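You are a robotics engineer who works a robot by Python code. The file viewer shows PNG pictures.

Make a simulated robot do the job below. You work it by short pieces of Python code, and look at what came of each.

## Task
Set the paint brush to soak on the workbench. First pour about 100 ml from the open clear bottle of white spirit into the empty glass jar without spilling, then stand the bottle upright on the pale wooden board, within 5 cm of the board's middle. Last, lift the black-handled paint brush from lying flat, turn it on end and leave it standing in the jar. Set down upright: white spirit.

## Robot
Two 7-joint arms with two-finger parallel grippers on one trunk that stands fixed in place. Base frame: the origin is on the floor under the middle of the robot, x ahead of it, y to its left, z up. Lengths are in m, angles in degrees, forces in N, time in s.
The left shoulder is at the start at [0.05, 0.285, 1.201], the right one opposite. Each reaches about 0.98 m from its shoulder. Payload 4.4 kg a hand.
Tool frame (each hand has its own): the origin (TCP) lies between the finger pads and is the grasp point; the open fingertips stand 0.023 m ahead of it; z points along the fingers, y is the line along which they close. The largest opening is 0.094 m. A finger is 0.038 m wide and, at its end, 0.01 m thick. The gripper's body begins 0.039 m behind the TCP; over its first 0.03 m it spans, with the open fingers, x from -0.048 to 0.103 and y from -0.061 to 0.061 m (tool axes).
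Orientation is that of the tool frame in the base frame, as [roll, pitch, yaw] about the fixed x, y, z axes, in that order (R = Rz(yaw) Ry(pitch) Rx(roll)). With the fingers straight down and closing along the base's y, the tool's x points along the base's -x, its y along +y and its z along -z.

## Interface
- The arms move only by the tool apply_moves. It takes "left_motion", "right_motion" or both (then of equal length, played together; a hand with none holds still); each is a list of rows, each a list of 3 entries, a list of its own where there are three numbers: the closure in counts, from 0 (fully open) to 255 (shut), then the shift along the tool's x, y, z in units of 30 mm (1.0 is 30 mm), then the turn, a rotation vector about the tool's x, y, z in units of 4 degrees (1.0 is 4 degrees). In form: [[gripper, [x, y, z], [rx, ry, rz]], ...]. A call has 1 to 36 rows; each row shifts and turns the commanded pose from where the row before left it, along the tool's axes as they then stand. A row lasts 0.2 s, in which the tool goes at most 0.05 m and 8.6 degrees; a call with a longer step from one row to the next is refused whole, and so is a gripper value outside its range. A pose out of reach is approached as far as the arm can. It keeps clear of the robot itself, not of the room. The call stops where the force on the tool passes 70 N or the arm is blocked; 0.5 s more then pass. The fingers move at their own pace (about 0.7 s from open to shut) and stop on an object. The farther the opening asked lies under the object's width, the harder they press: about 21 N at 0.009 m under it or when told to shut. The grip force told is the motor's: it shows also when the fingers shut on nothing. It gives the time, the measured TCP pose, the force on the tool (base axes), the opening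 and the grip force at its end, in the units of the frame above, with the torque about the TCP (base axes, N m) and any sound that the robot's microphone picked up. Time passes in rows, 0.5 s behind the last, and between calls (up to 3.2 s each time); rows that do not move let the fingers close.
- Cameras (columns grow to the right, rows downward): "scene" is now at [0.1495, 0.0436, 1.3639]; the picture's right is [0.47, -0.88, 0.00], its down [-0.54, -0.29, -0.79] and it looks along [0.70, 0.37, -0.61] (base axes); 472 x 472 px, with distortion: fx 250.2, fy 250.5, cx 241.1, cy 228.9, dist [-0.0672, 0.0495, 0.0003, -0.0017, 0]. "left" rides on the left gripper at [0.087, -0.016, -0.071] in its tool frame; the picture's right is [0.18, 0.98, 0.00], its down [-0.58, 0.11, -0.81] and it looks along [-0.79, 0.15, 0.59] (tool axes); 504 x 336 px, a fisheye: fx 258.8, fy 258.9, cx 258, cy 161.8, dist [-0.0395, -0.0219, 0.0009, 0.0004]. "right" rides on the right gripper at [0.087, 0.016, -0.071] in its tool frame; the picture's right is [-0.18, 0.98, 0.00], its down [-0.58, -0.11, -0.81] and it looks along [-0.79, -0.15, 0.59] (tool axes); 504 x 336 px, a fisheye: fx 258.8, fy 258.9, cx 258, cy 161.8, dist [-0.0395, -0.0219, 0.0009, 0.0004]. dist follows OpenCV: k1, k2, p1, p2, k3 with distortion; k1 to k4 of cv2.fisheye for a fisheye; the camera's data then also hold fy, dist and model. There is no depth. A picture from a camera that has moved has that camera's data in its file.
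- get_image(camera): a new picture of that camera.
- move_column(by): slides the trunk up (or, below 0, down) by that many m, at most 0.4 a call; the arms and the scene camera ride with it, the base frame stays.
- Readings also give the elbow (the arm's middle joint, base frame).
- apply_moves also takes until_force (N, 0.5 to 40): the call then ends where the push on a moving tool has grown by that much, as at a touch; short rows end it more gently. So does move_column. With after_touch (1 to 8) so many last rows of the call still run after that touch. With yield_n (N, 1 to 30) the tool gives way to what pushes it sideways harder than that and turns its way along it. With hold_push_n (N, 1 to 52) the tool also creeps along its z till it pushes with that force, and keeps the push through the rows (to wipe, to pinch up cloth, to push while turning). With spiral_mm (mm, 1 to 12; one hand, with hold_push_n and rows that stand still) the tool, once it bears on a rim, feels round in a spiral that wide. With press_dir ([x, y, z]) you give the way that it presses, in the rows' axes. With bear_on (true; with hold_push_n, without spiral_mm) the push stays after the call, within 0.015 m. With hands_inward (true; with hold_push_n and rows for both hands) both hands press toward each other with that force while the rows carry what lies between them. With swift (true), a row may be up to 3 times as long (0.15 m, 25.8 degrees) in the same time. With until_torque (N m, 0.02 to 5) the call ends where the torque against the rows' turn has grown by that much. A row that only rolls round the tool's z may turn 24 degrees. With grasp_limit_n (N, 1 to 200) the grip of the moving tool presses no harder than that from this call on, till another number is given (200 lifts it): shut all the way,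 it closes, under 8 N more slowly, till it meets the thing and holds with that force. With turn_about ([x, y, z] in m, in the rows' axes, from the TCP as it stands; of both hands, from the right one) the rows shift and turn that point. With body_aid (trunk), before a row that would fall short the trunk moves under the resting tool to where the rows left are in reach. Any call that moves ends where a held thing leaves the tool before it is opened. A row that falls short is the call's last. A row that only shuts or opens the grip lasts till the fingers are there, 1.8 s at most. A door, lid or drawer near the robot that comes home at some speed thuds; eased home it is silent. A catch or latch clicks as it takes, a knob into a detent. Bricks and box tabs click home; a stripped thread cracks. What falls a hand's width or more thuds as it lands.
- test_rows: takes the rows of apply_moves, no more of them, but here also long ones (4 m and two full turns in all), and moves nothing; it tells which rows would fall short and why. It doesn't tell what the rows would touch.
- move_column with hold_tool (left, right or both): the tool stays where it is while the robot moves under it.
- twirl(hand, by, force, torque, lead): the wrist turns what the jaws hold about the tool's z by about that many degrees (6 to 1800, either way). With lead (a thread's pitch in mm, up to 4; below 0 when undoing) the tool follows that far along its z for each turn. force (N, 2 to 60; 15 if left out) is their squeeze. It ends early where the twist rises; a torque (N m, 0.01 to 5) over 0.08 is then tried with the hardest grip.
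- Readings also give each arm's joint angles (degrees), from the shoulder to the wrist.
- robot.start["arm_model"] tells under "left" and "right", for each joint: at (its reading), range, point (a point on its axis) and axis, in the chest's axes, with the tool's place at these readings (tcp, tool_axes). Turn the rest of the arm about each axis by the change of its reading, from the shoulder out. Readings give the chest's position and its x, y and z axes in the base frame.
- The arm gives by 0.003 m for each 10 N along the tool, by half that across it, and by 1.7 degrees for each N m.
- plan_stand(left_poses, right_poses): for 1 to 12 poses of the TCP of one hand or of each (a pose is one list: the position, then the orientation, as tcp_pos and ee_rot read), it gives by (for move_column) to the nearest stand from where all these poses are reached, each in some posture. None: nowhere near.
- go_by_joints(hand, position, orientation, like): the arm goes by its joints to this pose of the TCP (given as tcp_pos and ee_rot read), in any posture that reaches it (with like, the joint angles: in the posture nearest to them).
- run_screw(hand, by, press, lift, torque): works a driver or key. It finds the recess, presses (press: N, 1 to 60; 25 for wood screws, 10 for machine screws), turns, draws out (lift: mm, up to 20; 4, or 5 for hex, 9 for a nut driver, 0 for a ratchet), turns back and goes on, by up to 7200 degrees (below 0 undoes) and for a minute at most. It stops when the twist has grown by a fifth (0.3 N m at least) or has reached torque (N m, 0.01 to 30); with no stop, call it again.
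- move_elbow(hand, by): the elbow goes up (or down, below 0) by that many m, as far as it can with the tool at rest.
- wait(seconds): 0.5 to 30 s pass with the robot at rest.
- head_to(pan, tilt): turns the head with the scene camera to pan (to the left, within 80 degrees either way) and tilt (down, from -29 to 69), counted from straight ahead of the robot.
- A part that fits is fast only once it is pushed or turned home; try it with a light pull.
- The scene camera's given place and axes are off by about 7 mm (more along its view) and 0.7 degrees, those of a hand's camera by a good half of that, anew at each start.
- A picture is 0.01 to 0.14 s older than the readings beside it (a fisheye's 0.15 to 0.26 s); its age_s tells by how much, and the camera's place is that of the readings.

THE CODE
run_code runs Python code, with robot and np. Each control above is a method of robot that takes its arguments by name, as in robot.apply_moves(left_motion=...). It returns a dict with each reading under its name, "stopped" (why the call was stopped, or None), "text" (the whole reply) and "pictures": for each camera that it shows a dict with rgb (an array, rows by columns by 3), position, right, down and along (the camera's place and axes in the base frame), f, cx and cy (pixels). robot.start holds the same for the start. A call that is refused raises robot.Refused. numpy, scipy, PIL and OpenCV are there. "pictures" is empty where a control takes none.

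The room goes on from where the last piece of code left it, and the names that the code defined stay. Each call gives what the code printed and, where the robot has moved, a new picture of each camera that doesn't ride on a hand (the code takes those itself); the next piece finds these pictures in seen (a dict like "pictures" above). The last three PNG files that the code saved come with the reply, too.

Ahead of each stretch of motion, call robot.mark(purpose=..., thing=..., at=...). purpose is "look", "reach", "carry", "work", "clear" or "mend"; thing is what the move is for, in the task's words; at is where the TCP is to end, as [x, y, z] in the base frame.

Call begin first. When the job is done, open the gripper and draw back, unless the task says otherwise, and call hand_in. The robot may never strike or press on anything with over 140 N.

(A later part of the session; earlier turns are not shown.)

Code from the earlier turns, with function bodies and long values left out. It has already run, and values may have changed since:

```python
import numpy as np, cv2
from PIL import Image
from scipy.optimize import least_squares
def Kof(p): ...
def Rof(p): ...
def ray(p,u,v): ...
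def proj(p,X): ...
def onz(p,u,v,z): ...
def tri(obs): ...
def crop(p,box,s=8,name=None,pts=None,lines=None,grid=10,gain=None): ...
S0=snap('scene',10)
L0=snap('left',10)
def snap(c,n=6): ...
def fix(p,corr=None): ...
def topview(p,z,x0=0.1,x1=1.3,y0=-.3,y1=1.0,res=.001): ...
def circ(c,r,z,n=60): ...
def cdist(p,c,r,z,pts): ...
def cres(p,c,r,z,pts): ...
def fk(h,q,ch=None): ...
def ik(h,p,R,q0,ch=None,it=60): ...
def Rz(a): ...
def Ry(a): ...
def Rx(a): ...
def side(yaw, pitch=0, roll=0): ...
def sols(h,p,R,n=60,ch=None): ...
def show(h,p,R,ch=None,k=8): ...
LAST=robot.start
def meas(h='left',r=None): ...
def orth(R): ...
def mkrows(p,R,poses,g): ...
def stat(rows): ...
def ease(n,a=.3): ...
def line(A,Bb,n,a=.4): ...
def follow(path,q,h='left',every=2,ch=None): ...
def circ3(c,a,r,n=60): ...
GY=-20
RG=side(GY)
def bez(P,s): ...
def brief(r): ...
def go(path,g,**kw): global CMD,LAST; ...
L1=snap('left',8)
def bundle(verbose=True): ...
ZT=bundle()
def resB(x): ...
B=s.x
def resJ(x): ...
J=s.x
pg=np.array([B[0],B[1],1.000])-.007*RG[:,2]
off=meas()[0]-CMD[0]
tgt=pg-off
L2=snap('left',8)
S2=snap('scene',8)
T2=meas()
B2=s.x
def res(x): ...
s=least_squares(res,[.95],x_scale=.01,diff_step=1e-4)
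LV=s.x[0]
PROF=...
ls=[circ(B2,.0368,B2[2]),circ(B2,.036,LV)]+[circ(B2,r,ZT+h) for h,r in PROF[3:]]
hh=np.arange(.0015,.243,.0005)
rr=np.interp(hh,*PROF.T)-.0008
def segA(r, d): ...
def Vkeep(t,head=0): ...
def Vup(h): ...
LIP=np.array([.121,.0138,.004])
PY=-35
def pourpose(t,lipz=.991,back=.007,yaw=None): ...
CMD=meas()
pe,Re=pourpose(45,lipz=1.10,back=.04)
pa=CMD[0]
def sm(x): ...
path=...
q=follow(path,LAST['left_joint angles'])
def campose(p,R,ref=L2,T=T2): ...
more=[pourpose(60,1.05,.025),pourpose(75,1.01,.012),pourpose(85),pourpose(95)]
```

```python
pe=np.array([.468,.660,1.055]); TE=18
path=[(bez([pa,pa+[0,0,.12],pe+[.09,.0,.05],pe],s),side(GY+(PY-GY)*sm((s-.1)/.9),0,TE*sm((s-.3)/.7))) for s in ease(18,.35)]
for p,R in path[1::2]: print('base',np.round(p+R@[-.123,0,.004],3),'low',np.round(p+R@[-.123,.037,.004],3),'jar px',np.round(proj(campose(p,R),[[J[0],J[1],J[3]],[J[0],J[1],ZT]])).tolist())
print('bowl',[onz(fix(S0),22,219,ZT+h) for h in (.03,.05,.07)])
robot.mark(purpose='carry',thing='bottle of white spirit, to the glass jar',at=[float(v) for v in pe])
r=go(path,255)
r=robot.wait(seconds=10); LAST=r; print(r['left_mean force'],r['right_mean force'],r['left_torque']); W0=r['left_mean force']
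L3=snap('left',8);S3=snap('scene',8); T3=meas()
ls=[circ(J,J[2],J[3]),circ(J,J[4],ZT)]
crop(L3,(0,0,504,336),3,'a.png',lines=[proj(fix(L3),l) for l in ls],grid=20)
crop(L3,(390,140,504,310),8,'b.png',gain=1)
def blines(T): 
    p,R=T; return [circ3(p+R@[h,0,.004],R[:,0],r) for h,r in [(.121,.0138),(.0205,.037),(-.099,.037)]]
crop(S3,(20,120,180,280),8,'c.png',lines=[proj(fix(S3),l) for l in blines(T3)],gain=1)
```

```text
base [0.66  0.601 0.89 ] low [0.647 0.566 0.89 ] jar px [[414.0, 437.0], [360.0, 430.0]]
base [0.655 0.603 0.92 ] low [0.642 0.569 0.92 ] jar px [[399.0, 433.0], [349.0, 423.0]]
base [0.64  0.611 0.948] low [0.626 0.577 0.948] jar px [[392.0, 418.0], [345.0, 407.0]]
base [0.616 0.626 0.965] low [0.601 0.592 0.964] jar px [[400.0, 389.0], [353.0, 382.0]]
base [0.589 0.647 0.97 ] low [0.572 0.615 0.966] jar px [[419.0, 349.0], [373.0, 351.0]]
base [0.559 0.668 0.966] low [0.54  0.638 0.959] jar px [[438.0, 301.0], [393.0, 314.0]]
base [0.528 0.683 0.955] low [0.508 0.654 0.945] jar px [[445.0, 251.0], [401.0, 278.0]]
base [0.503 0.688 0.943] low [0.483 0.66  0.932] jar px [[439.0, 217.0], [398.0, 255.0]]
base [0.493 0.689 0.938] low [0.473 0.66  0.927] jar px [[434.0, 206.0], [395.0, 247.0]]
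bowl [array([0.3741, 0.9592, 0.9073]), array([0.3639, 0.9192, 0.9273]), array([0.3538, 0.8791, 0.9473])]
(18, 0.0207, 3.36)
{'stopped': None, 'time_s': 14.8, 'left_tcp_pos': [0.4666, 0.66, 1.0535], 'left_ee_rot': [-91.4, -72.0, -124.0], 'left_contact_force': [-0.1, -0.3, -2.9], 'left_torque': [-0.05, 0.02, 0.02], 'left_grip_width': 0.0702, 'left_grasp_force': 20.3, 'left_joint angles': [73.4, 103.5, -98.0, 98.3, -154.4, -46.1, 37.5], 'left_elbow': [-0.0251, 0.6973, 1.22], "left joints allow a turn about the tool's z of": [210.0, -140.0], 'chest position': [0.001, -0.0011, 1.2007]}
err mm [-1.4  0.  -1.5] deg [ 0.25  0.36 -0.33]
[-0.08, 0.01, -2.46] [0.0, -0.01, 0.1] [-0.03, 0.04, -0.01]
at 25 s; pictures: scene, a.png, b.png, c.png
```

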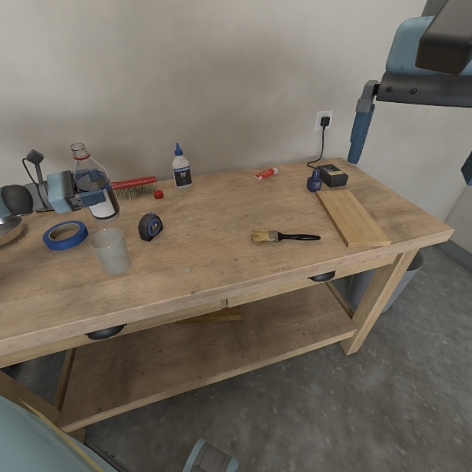

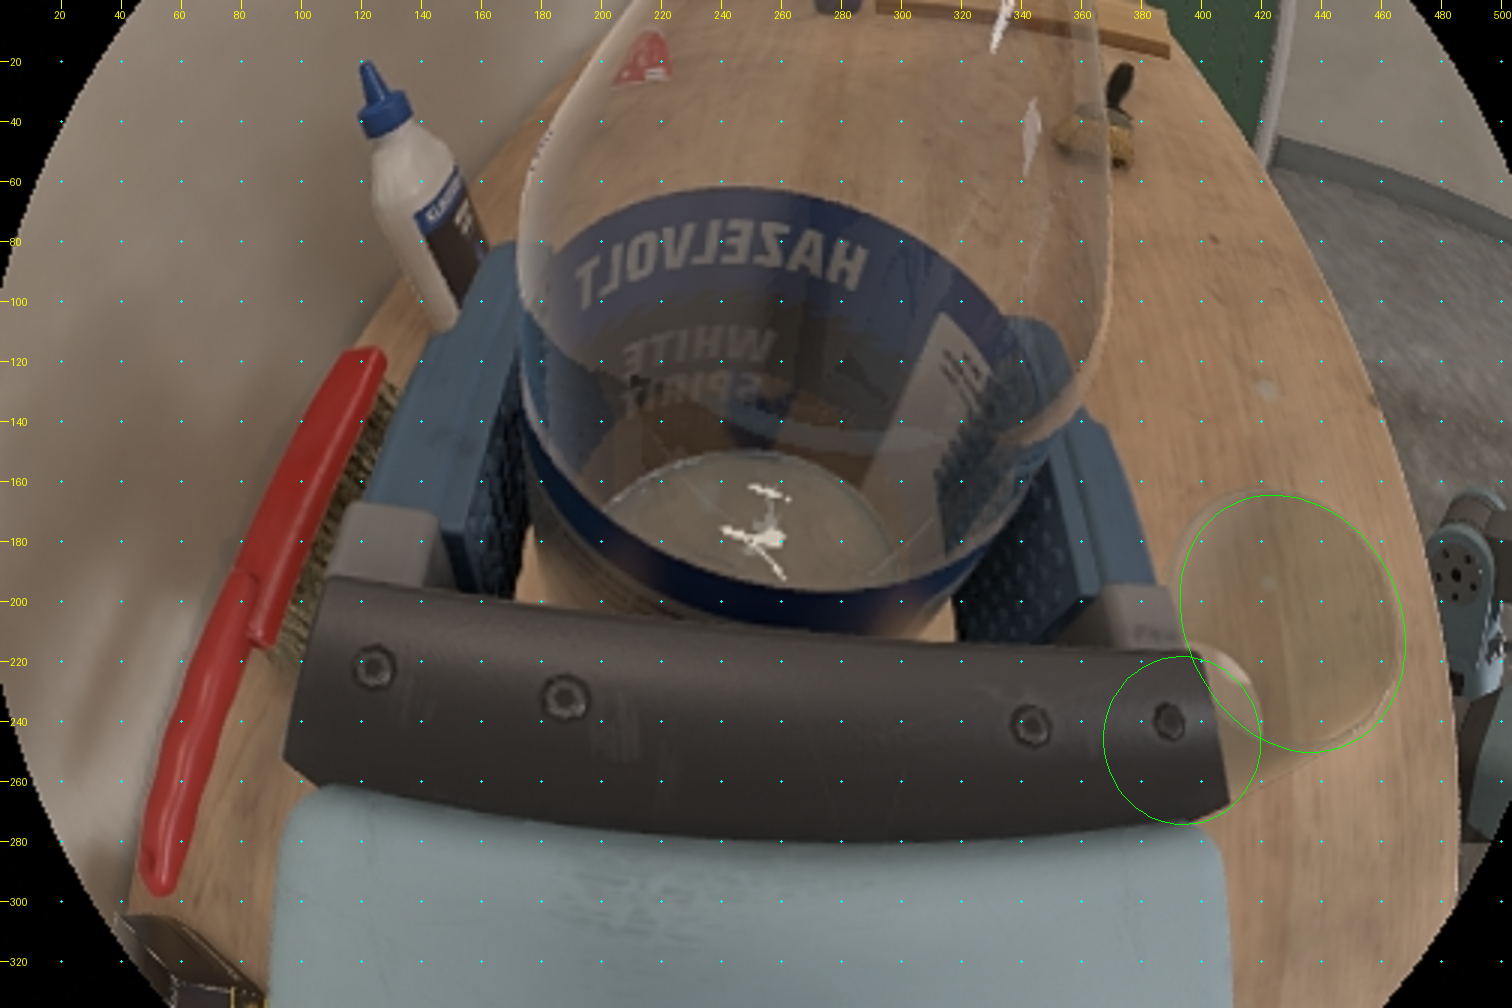

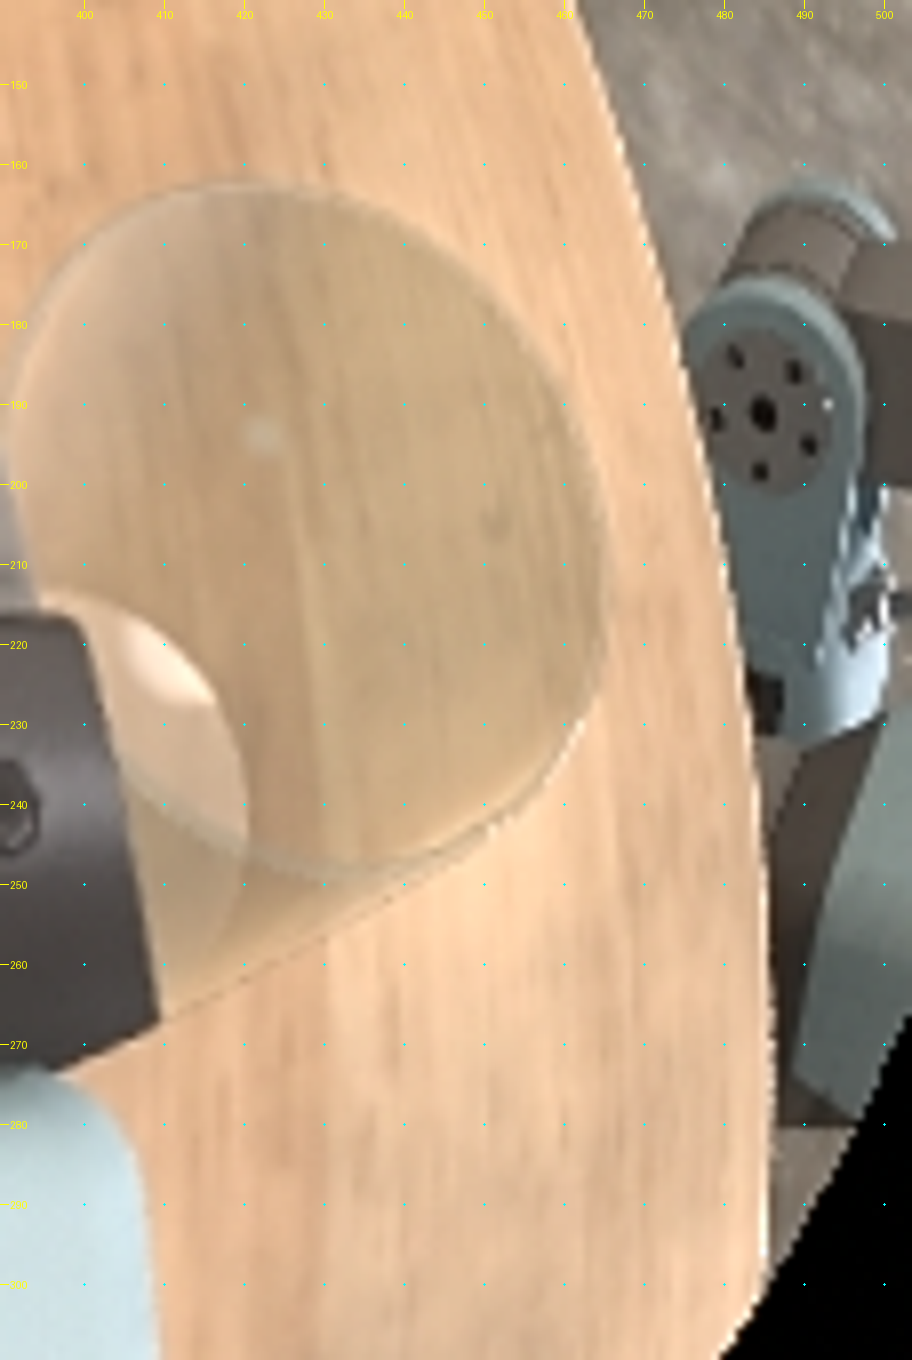

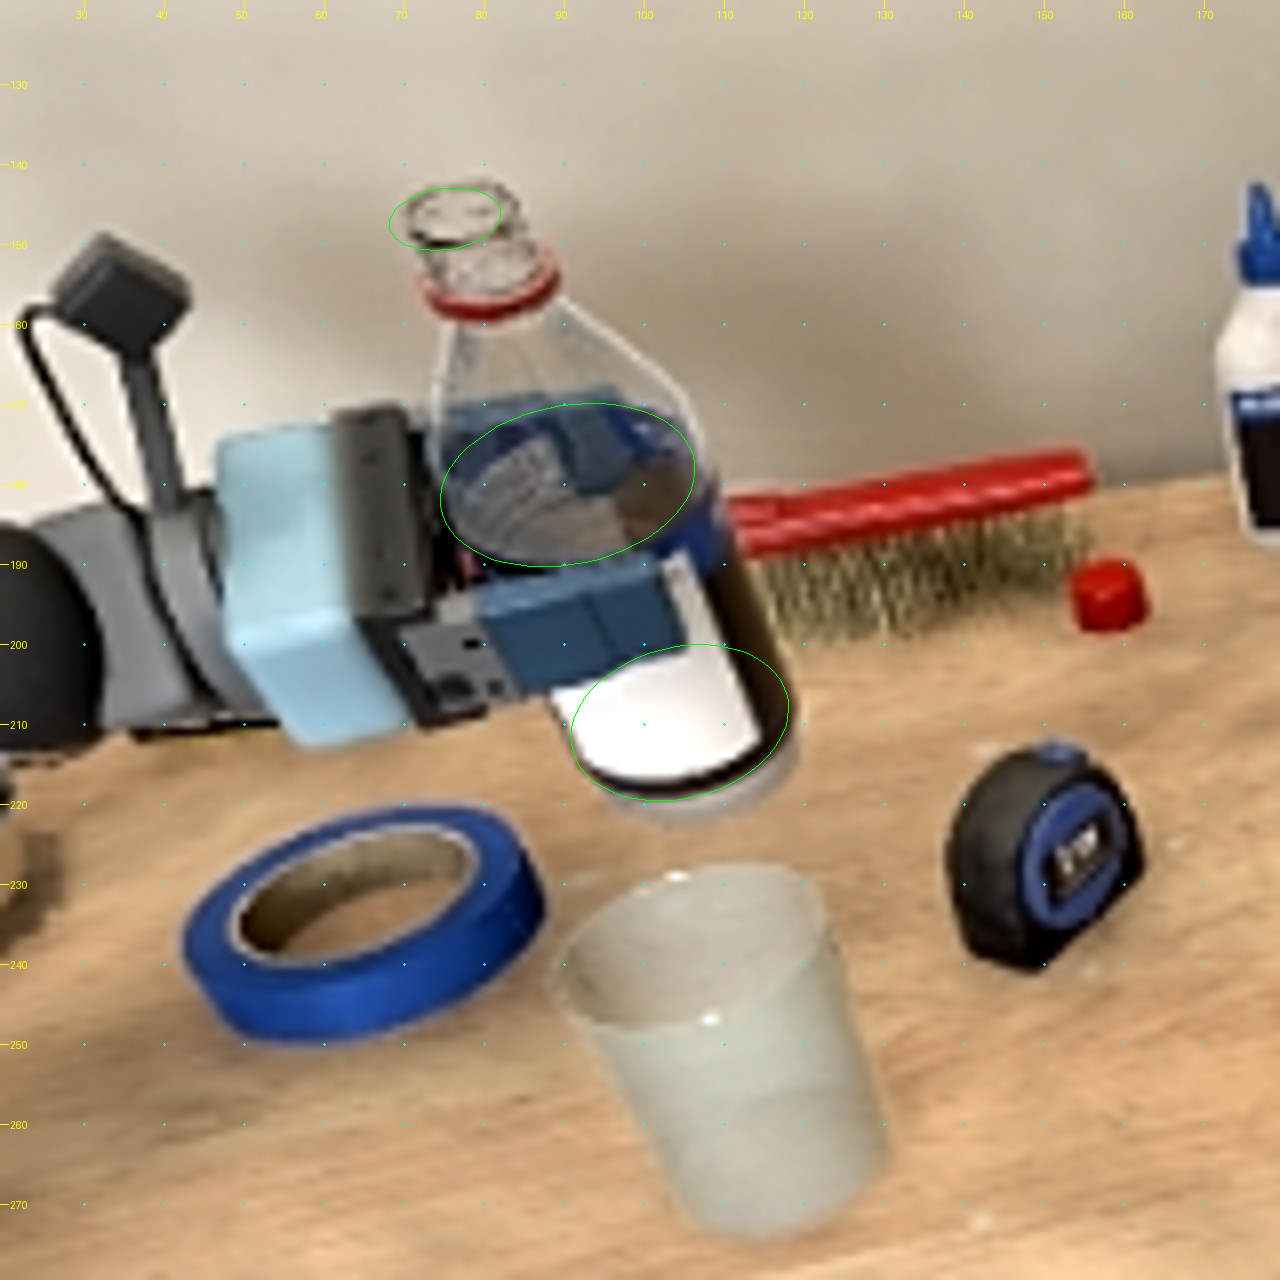

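```python
def resJ2(x):
    return resJ(x)+cres(L3,x[:2],x[2],x[3],[(391,183),(400,169),(419,161.7),(440,166.5),(455,180),(463,196),(465.7,213),(461,231),(450,244.5),(435,249.7),(420,248),(408,241)])
s=least_squares(resJ2,J,x_scale=.01,diff_step=1e-4); J=s.x; print('J',J,np.round(s.fun,1))
LIP=np.array([.121,.0138,.007])
CMD=meas(); pa=CMD[0]
pe,Re=pourpose(82,lipz=J[3]+.021,back=.008); print(pe)
path=[(pa+(pe-pa)*s,side(PY,0,TE+(82-TE)*s)) for s in ease(22,.5)]
for p,R in path[1::3]: print('lip',np.round(p+R@LIP,3),'shoulder',np.round(p+R@[.045,.036,.005],3),'low',np.round(p+R@[-.123,.037,.004],3),'rail',np.round(p+R@[0.02,.061,-.06],3))
robot.mark(purpose='work',thing='pour white spirit into the glass jar',at=[float(v) for v in pourpose(91)[0]])
r=go(path,255)
r=robot.wait(seconds=6); LAST=r; print(r['left_mean force'],r['right_mean force'],r['left_torque']); W1=r['left_mean force']
L4=snap('left',8);S4=snap('scene',12); T4=meas()
def tilt(T): return np.degrees(np.arccos(T[1][2,0]))
print(tilt(T4),T4[0]+T4[1]@LIP)
def blines(T): 
    p,R=T; return [circ3(p+R@[.121,0,.007],R[:,0],.0138),circ(J,J[2],J[3]),np.array([[J[0],J[1],ZT],[J[0],J[1],1.0]])]
crop(L4,(0,0,504,336),3,'a.png',grid=20)
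crop(S4,(40,170,170,290),9,'b.png',lines=[proj(fix(S4),l) for l in blines(T4)],gain=1)
crop(S4,(40,170,170,290),9,'c.png',gain=1)
```

```text
J [0.3949 0.5528 0.0395 0.9752 0.035 ] [-0.5  0.3  0.4  0.5  0.9  1.4  0.5 -0.4 -0.5 -0.2 -0.8 -0.4 -0.4  0.3
  1.3  0.6 -0.2 -0.6 -1.1 -0.6  0.1  0.3  1.   0.6  0.4 -0.6 -0.8]
[0.4636 0.6631 0.993 ]
lip [0.442 0.613 1.162] shoulder [0.443 0.617 1.083] low [0.473 0.663 0.924] rail [0.381 0.642 1.051]
lip [0.435 0.603 1.149] shoulder [0.441 0.615 1.071] low [0.481 0.675 0.92 ] rail [0.381 0.643 1.038]
lip [0.424 0.589 1.125] shoulder [0.438 0.612 1.051] low [0.494 0.695 0.915] rail [0.382 0.646 1.016]
lip [0.413 0.574 1.091] shoulder [0.436 0.612 1.025] low [0.509 0.717 0.916] rail [0.385 0.651 0.99 ]
lip [0.405 0.565 1.053] shoulder [0.436 0.613 0.999] low [0.521 0.736 0.922] rail [0.389 0.66  0.965]
lip [0.401 0.56  1.02 ] shoulder [0.438 0.616 0.978] low [0.529 0.749 0.931] rail [0.394 0.668 0.947]
lip [0.4   0.559 1.   ] shoulder [0.439 0.619 0.966] low [0.533 0.755 0.938] rail [0.398 0.673 0.937]
(22, 0.0043, 4.55)
{'stopped': None, 'time_s': 29.4, 'left_tcp_pos': [0.4647, 0.6644, 0.9937], 'left_ee_rot': [-89.8, -8.0, -124.8], 'left_contact_force': [-0.3, 0.8, -2.5], 'left_torque': [-0.07, 0.06, 0.01], 'left_grip_width': 0.0703, 'left_grasp_force': 20.8, 'left_joint angles': [82.0, 100.2, -113.4, 94.3, -149.7, -49.8, -35.0], 'left_elbow': [-0.0097, 0.7022, 1.2055], "left joints allow a turn about the tool's z of": [140.0, -210.0], 'chest position': [0.0009, -0.0012, 1.2012]}
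err mm [1.1 1.3 0.7] deg [-0.11 -0.16  0.23]
[0.01, 0.01, -2.26] [0.04, 0.01, -0.02] [-0.08, 0.04, 0.04]
81.89999999999999 [0.4012 0.5604 0.997 ]
at 35 s; pictures: scene, a.png, b.png, c.png
```

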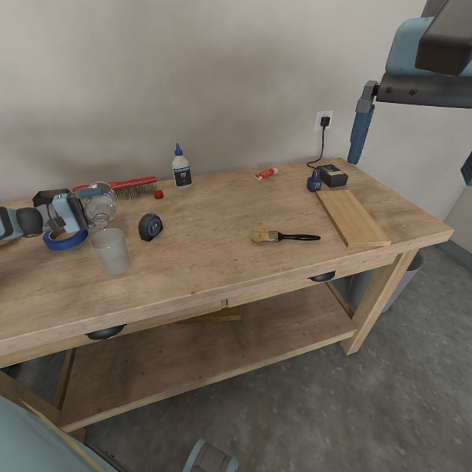

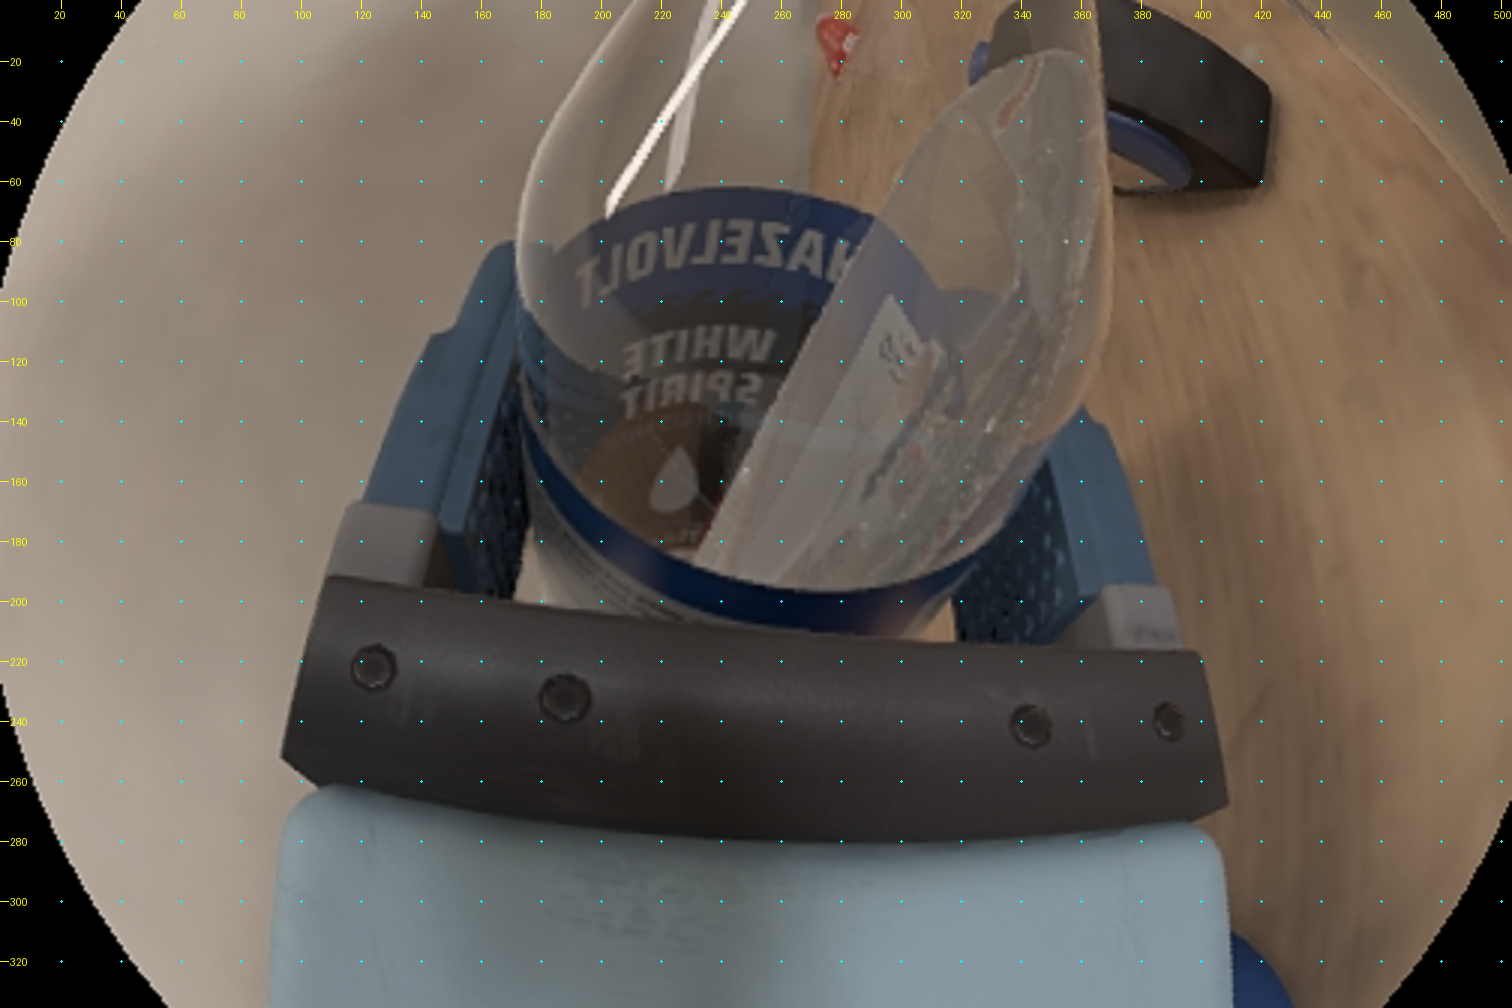

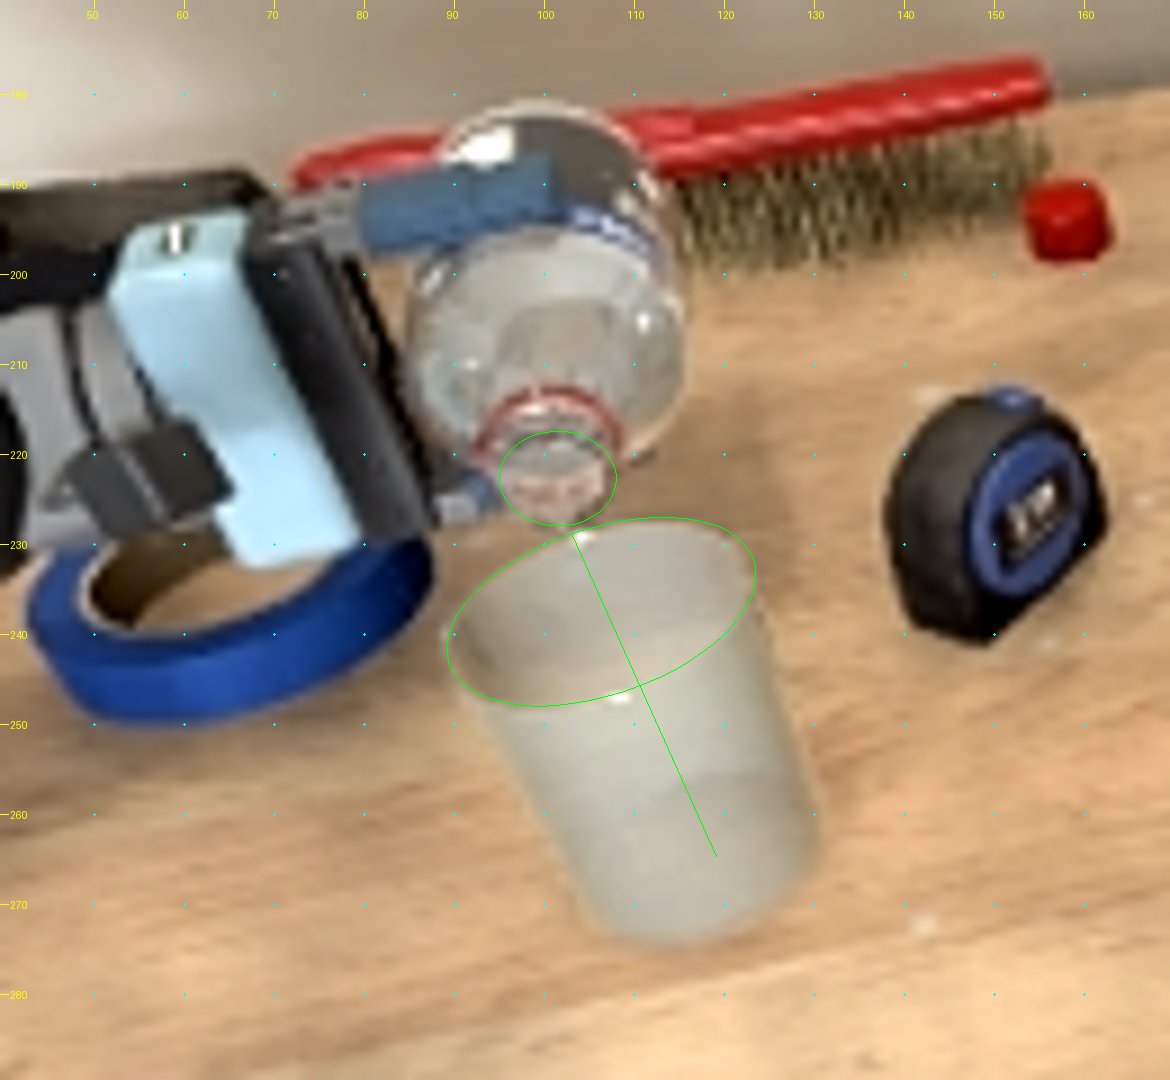

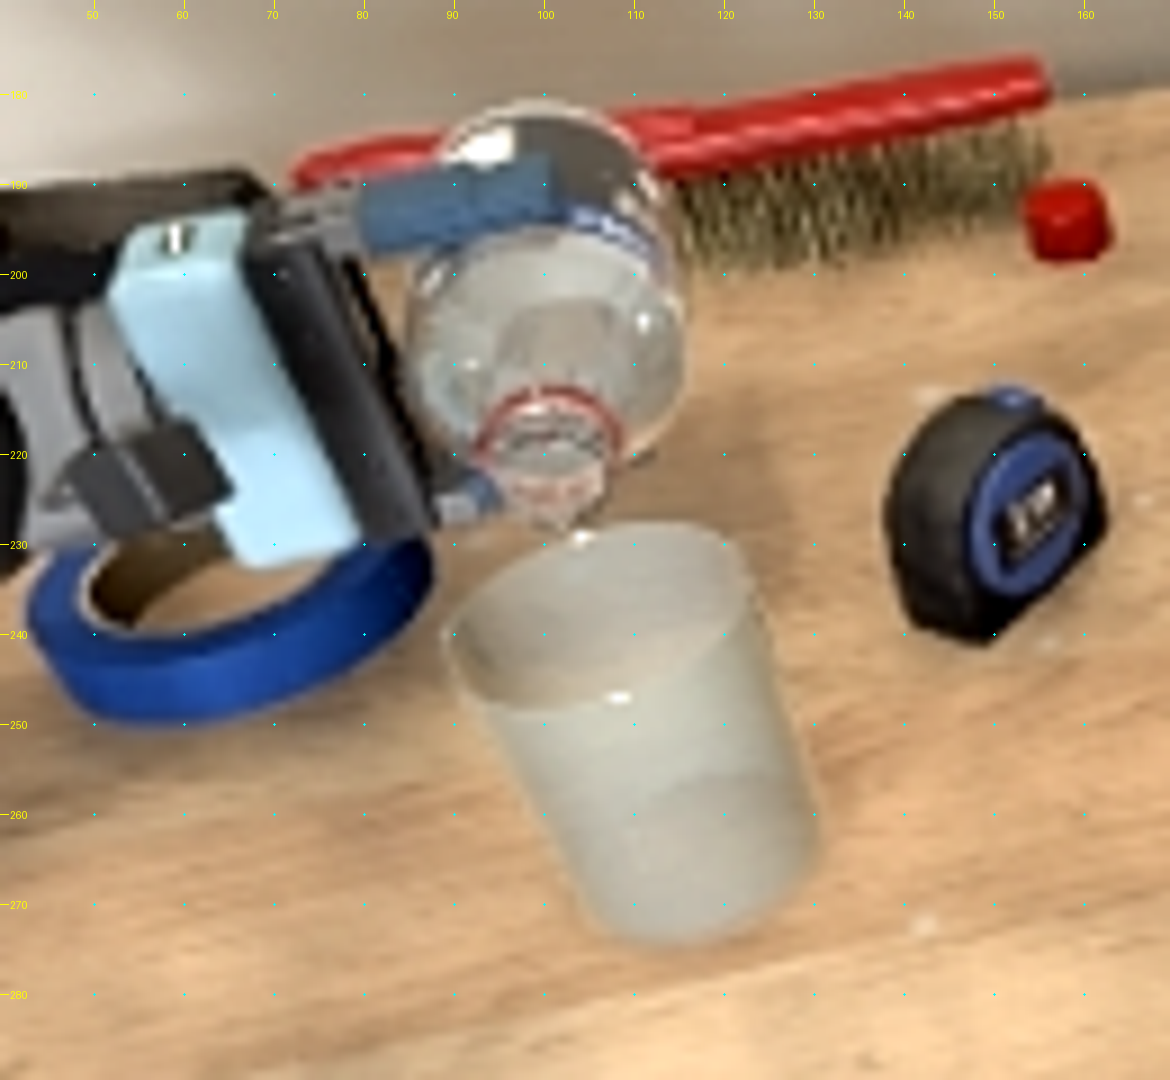

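```python
from scipy.ndimage import gaussian_filter, gaussian_filter1d
Lc=fix(L2); CT=dict(Lc); CT['position']=T2[1].T@(Lc['position']-T2[0])
for k in ('right','down','along'): CT[k]=T2[1].T@Lc[k]
Mct=T2[1].T@orth(Rof(L2))
def upvec(p): return Mct@orth(Rof(p)).T@np.array([0,0,1.])
def oncyl(u,v,r=.0355):
    o,d=ray(CT,u,v); o2=o[1:]-[0.0002,.004]; a=d[1:]@d[1:]; b=o2@d[1:]; c=o2@o2-r*r
    return o+d*(-b+np.sqrt(b*b-a*c))/a
def Vlevel(up,c):
    x=hh-.122; s=np.hypot(up[1],up[2])
    return segA(rr,(x*up[0]+.004*up[2]-c)/s).sum()*.0005*1e6
def gauge(p,dbg=False):
    g=gaussian_filter(p['rgb'].astype(float).mean(2),1.0); up=upvec(p)
    best=[]; xs=np.linspace(-.05,.015,50); cs=np.arange(-.03,.01,.0001)
    from scipy.ndimage import map_coordinates
    for c in cs:
        y=(c-xs*up[0]-.038*up[2])/up[1]; y=np.clip(y,-.035,.035); z=.004+np.sqrt(.0355**2-y*y)
        uv=proj(CT,np.stack([xs,y,z],1))
        d=map_coordinates(g,[uv[:,1],uv[:,0]+1.5],order=1)-map_coordinates(g,[uv[:,1],uv[:,0]-1.5],order=1)
        best.append((np.mean(np.sort(d)[:35]),c,uv))
    sc,c,uv=max(best,key=lambda b:b[0])
    if dbg: return Vlevel(up,c),c,sc,np.degrees(np.arccos(up[0])),uv
    return Vlevel(up,c),c,sc,np.degrees(np.arccos(up[0]))
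o=gauge(L4,True); print(o[:4])
for i in range(3): print(gauge(snap('left',1)))
up=upvec(L4); print([np.round([oncyl(u,v)[0],oncyl(u,v)@up],4).tolist() for u,v in [(291,72),(274,100),(263,122),(249,150),(232,184)]])
# predicted whole waterline
x=hh-.122; y=(o[1]-x*up[0])/up[1]; m=abs(y)<rr; w=np.sqrt(rr[m]**2-y[m]**2)
wl=np.r_[np.stack([x[m],y[m],.004+w],1),np.stack([x[m],y[m],.004-w],1)[::-1]]
crop(L4,(160,0,380,220),6,'a.png',lines=[o[4],proj(CT,wl)],gain=1)
V0=o[0]
```

```text
(282.9153803239522, -0.010400000000000117, 34.86074223195097, 81.82314522738795)
(282.9153803239522, -0.010400000000000117, 35.16022322642237, 81.82314522738795)
(282.9153803239522, -0.010400000000000117, 34.314237765008784, 81.82314522738795)
(282.9153803239522, -0.010400000000000117, 35.52207664831019, 81.82314522738795)
[[0.0222, -0.0108], [0.0016, -0.01], [-0.0167, -0.0103], [-0.0447, -0.0106], [-0.0899, -0.0105]]
at 35 s; pictures: a.png
```

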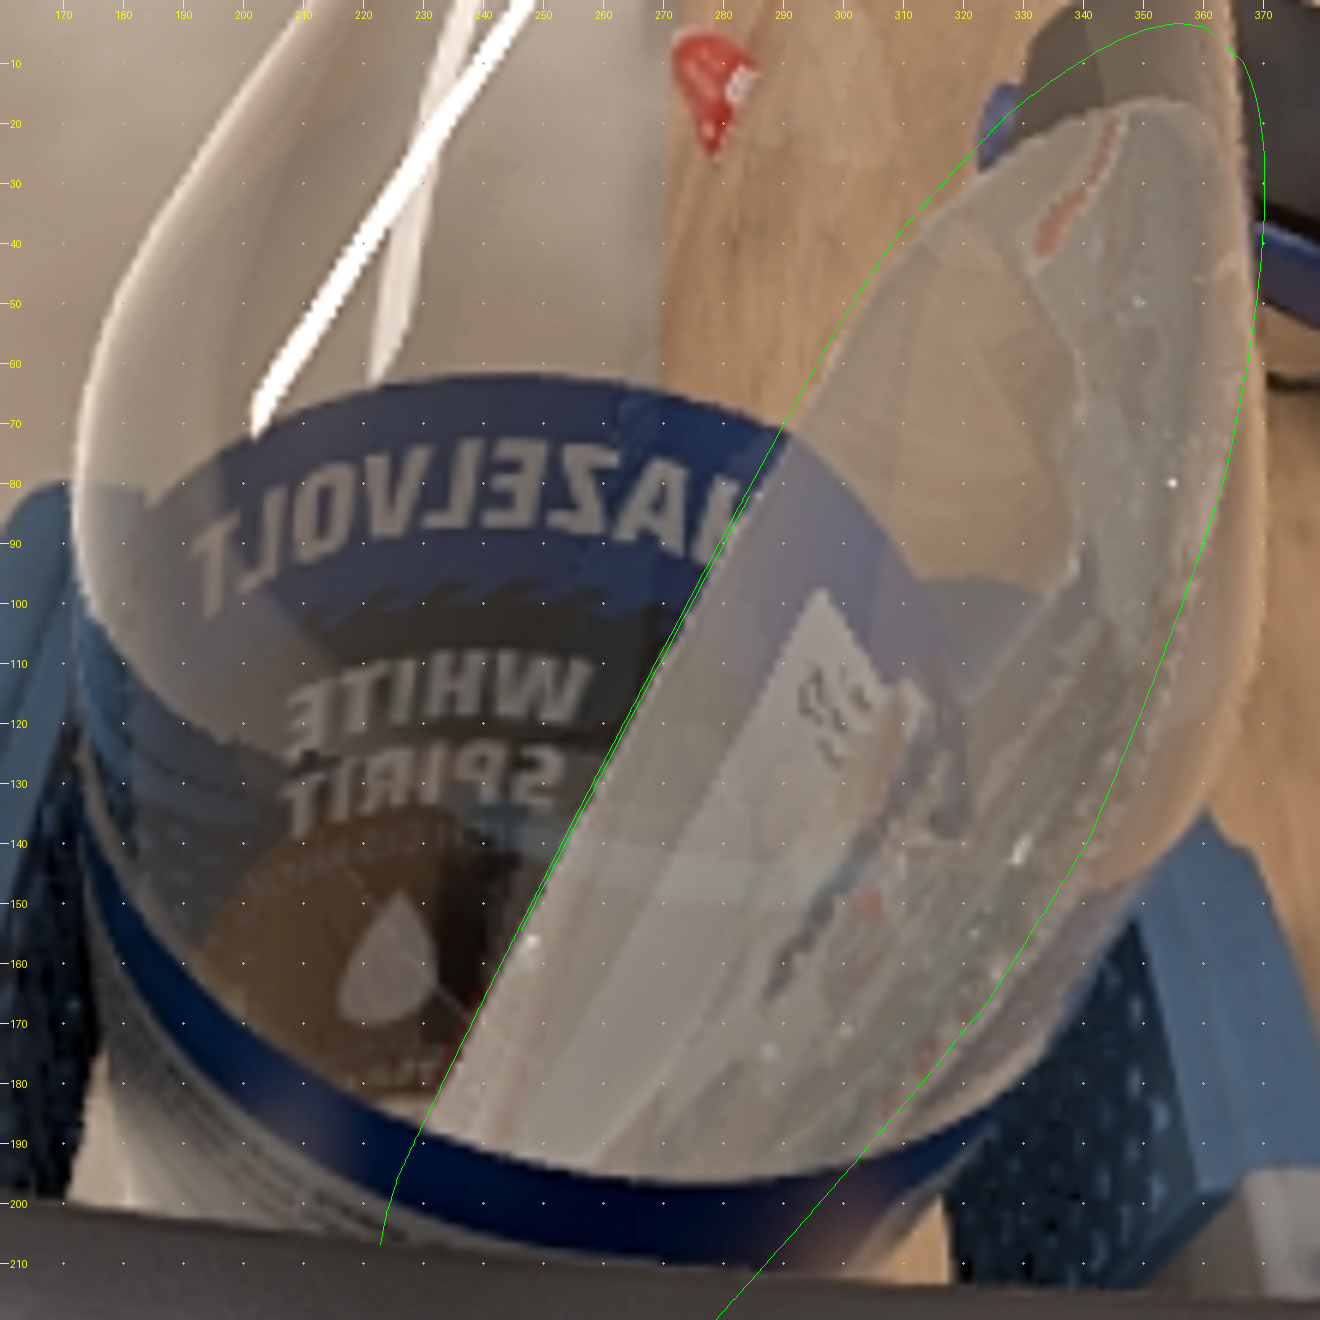

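```python
from scipy.ndimage import map_coordinates
def gauge(p,dbg=False):
    g=gaussian_filter(p['rgb'].astype(float).mean(2),1.0); up=upvec(p)
    xs=np.linspace(-.05,.015,50)[None]; cs=np.arange(-.023,0,.0001)[:,None]
    y=np.clip((cs-xs*up[0]-.038*up[2])/up[1],-.035,.035); z=.004+np.sqrt(.0355**2-y*y)
    uv=proj(CT,np.stack([xs+0*y,y,z],2).reshape(-1,3))
    d=(map_coordinates(g,[uv[:,1],uv[:,0]+1.5],order=1)-map_coordinates(g,[uv[:,1],uv[:,0]-1.5],order=1)).reshape(y.shape)
    sc=np.sort(d,1)[:,:35].mean(1); i=sc.argmax(); c=cs[i,0]
    out=(Vlevel(up,c),c,sc[i],np.degrees(np.arccos(up[0])))
    return out+(uv.reshape(y.shape+(2,))[i],) if dbg else out
def q_go(path,g=255,**kw):
    global CMD,LAST
    LAST=robot.apply_moves(left_motion=mkrows(CMD[0],CMD[1],path,g),**kw); CMD=(np.array(path[-1][0]),path[-1][1]); return LAST
LZ=J[3]+.015; LOG=[]; FR=[]
def look():
    p=snap('left',1); o=gauge(p); LOG.append((LAST['time_s'],V0-o[0])); FR.append((p,snap('scene',1)))
    print('t %.1f tilt %.2f poured %.1f score %.0f F %s'%(LAST['time_s'],o[3],V0-o[0],o[2],LAST.get('left_mean force')),LAST['stopped']); return V0-o[0],o[2]
CMD=pourpose(82,J[3]+.021,.008)
robot.mark(purpose='work',thing='pour white spirit into the glass jar',at=[float(v) for v in pourpose(91,LZ,.006)[0]])
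tc=90.7
q_go([pourpose(82+(tc-82)*s,J[3]+.021-.006*s,.008-.002*s) for s in ease(10,.5)])
v,sc=look()
for i in range(14):
    if v>=92 or sc<5: break
    LAST=robot.wait(seconds=.5); v,sc=look()
    rate=(LOG[-1][1]-LOG[-2][1])/max(LOG[-1][0]-LOG[-2][0],.1)
    if v+rate*.9>=98 or sc<5: break
    if rate<9 and v<82 and tc<92.2 and i>=1:
        q_go([pourpose(tc+.8*s,LZ,.006) for s in ease(3,.5)]); tc+=.8; v,sc=look()
q_go([pourpose(tc+(82-tc)*s,LZ+.006*s,.006) for s in ease(7,.4)])
look()
LAST=robot.wait(seconds=6); look()
L5=snap('left',6);S5=snap('scene',12); o=gauge(L5,True); print(o[:4])
crop(L5,(160,0,380,220),5,'a.png',lines=[o[4]],gain=1)
crop(S5,(40,170,170,290),9,'b.png',gain=1)
ims=[np.array(crop(f[1],(75,200,145,290),4,grid=0)) for f in FR]
while len(ims)%5: ims.append(ims[0]*0)
Image.fromarray(np.vstack([np.hstack(ims[i:i+5]) for i in range(0,len(ims),5)])).save('c.png')
```

```text
t 37.6 tilt 90.71 poured 0.6 score 42 F None None
t 38.6 tilt 90.68 poured 20.5 score 41 F [0.22, 0.33, -2.43] None
t 39.6 tilt 90.68 poured 28.9 score 48 F [0.42, -0.2, -1.68] None
t 41.0 tilt 91.21 poured 28.2 score 49 F None None
t 42.0 tilt 91.20 poured 36.6 score 44 F [-0.18, 0.05, -2.03] None
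t 43.3 tilt 92.15 poured 55.5 score 50 F None None
t 44.3 tilt 92.13 poured 71.9 score 45 F [0.05, -0.06, -1.57] None
t 45.4 tilt 92.13 poured 74.7 score 44 F [0.57, 0.24, -1.79] None
t 46.4 tilt 92.13 poured 80.1 score 46 F [0.13, 0.11, -2.27] None
t 47.4 tilt 92.14 poured 80.1 score 41 F [-0.12, 0.01, -2.23] None
t 48.4 tilt 92.14 poured 80.1 score 40 F [-0.01, 0.01, -1.54] None
t 49.4 tilt 92.14 poured 78.7 score 37 F [0.43, -0.08, -1.92] None
t 50.4 tilt 92.14 poured 92.1 score 39 F [0.04, -0.01, -1.85] None
t 52.8 tilt 82.19 poured 83.5 score 18 F None None
t 58.8 tilt 82.22 poured 81.3 score 20 F [0.02, -0.01, -1.83] None
(202.77669864172762, -0.016700000000000038, 19.438899453982465, 82.21538797636654)
at 59 s; pictures: scene, a.png, b.png, c.png
```

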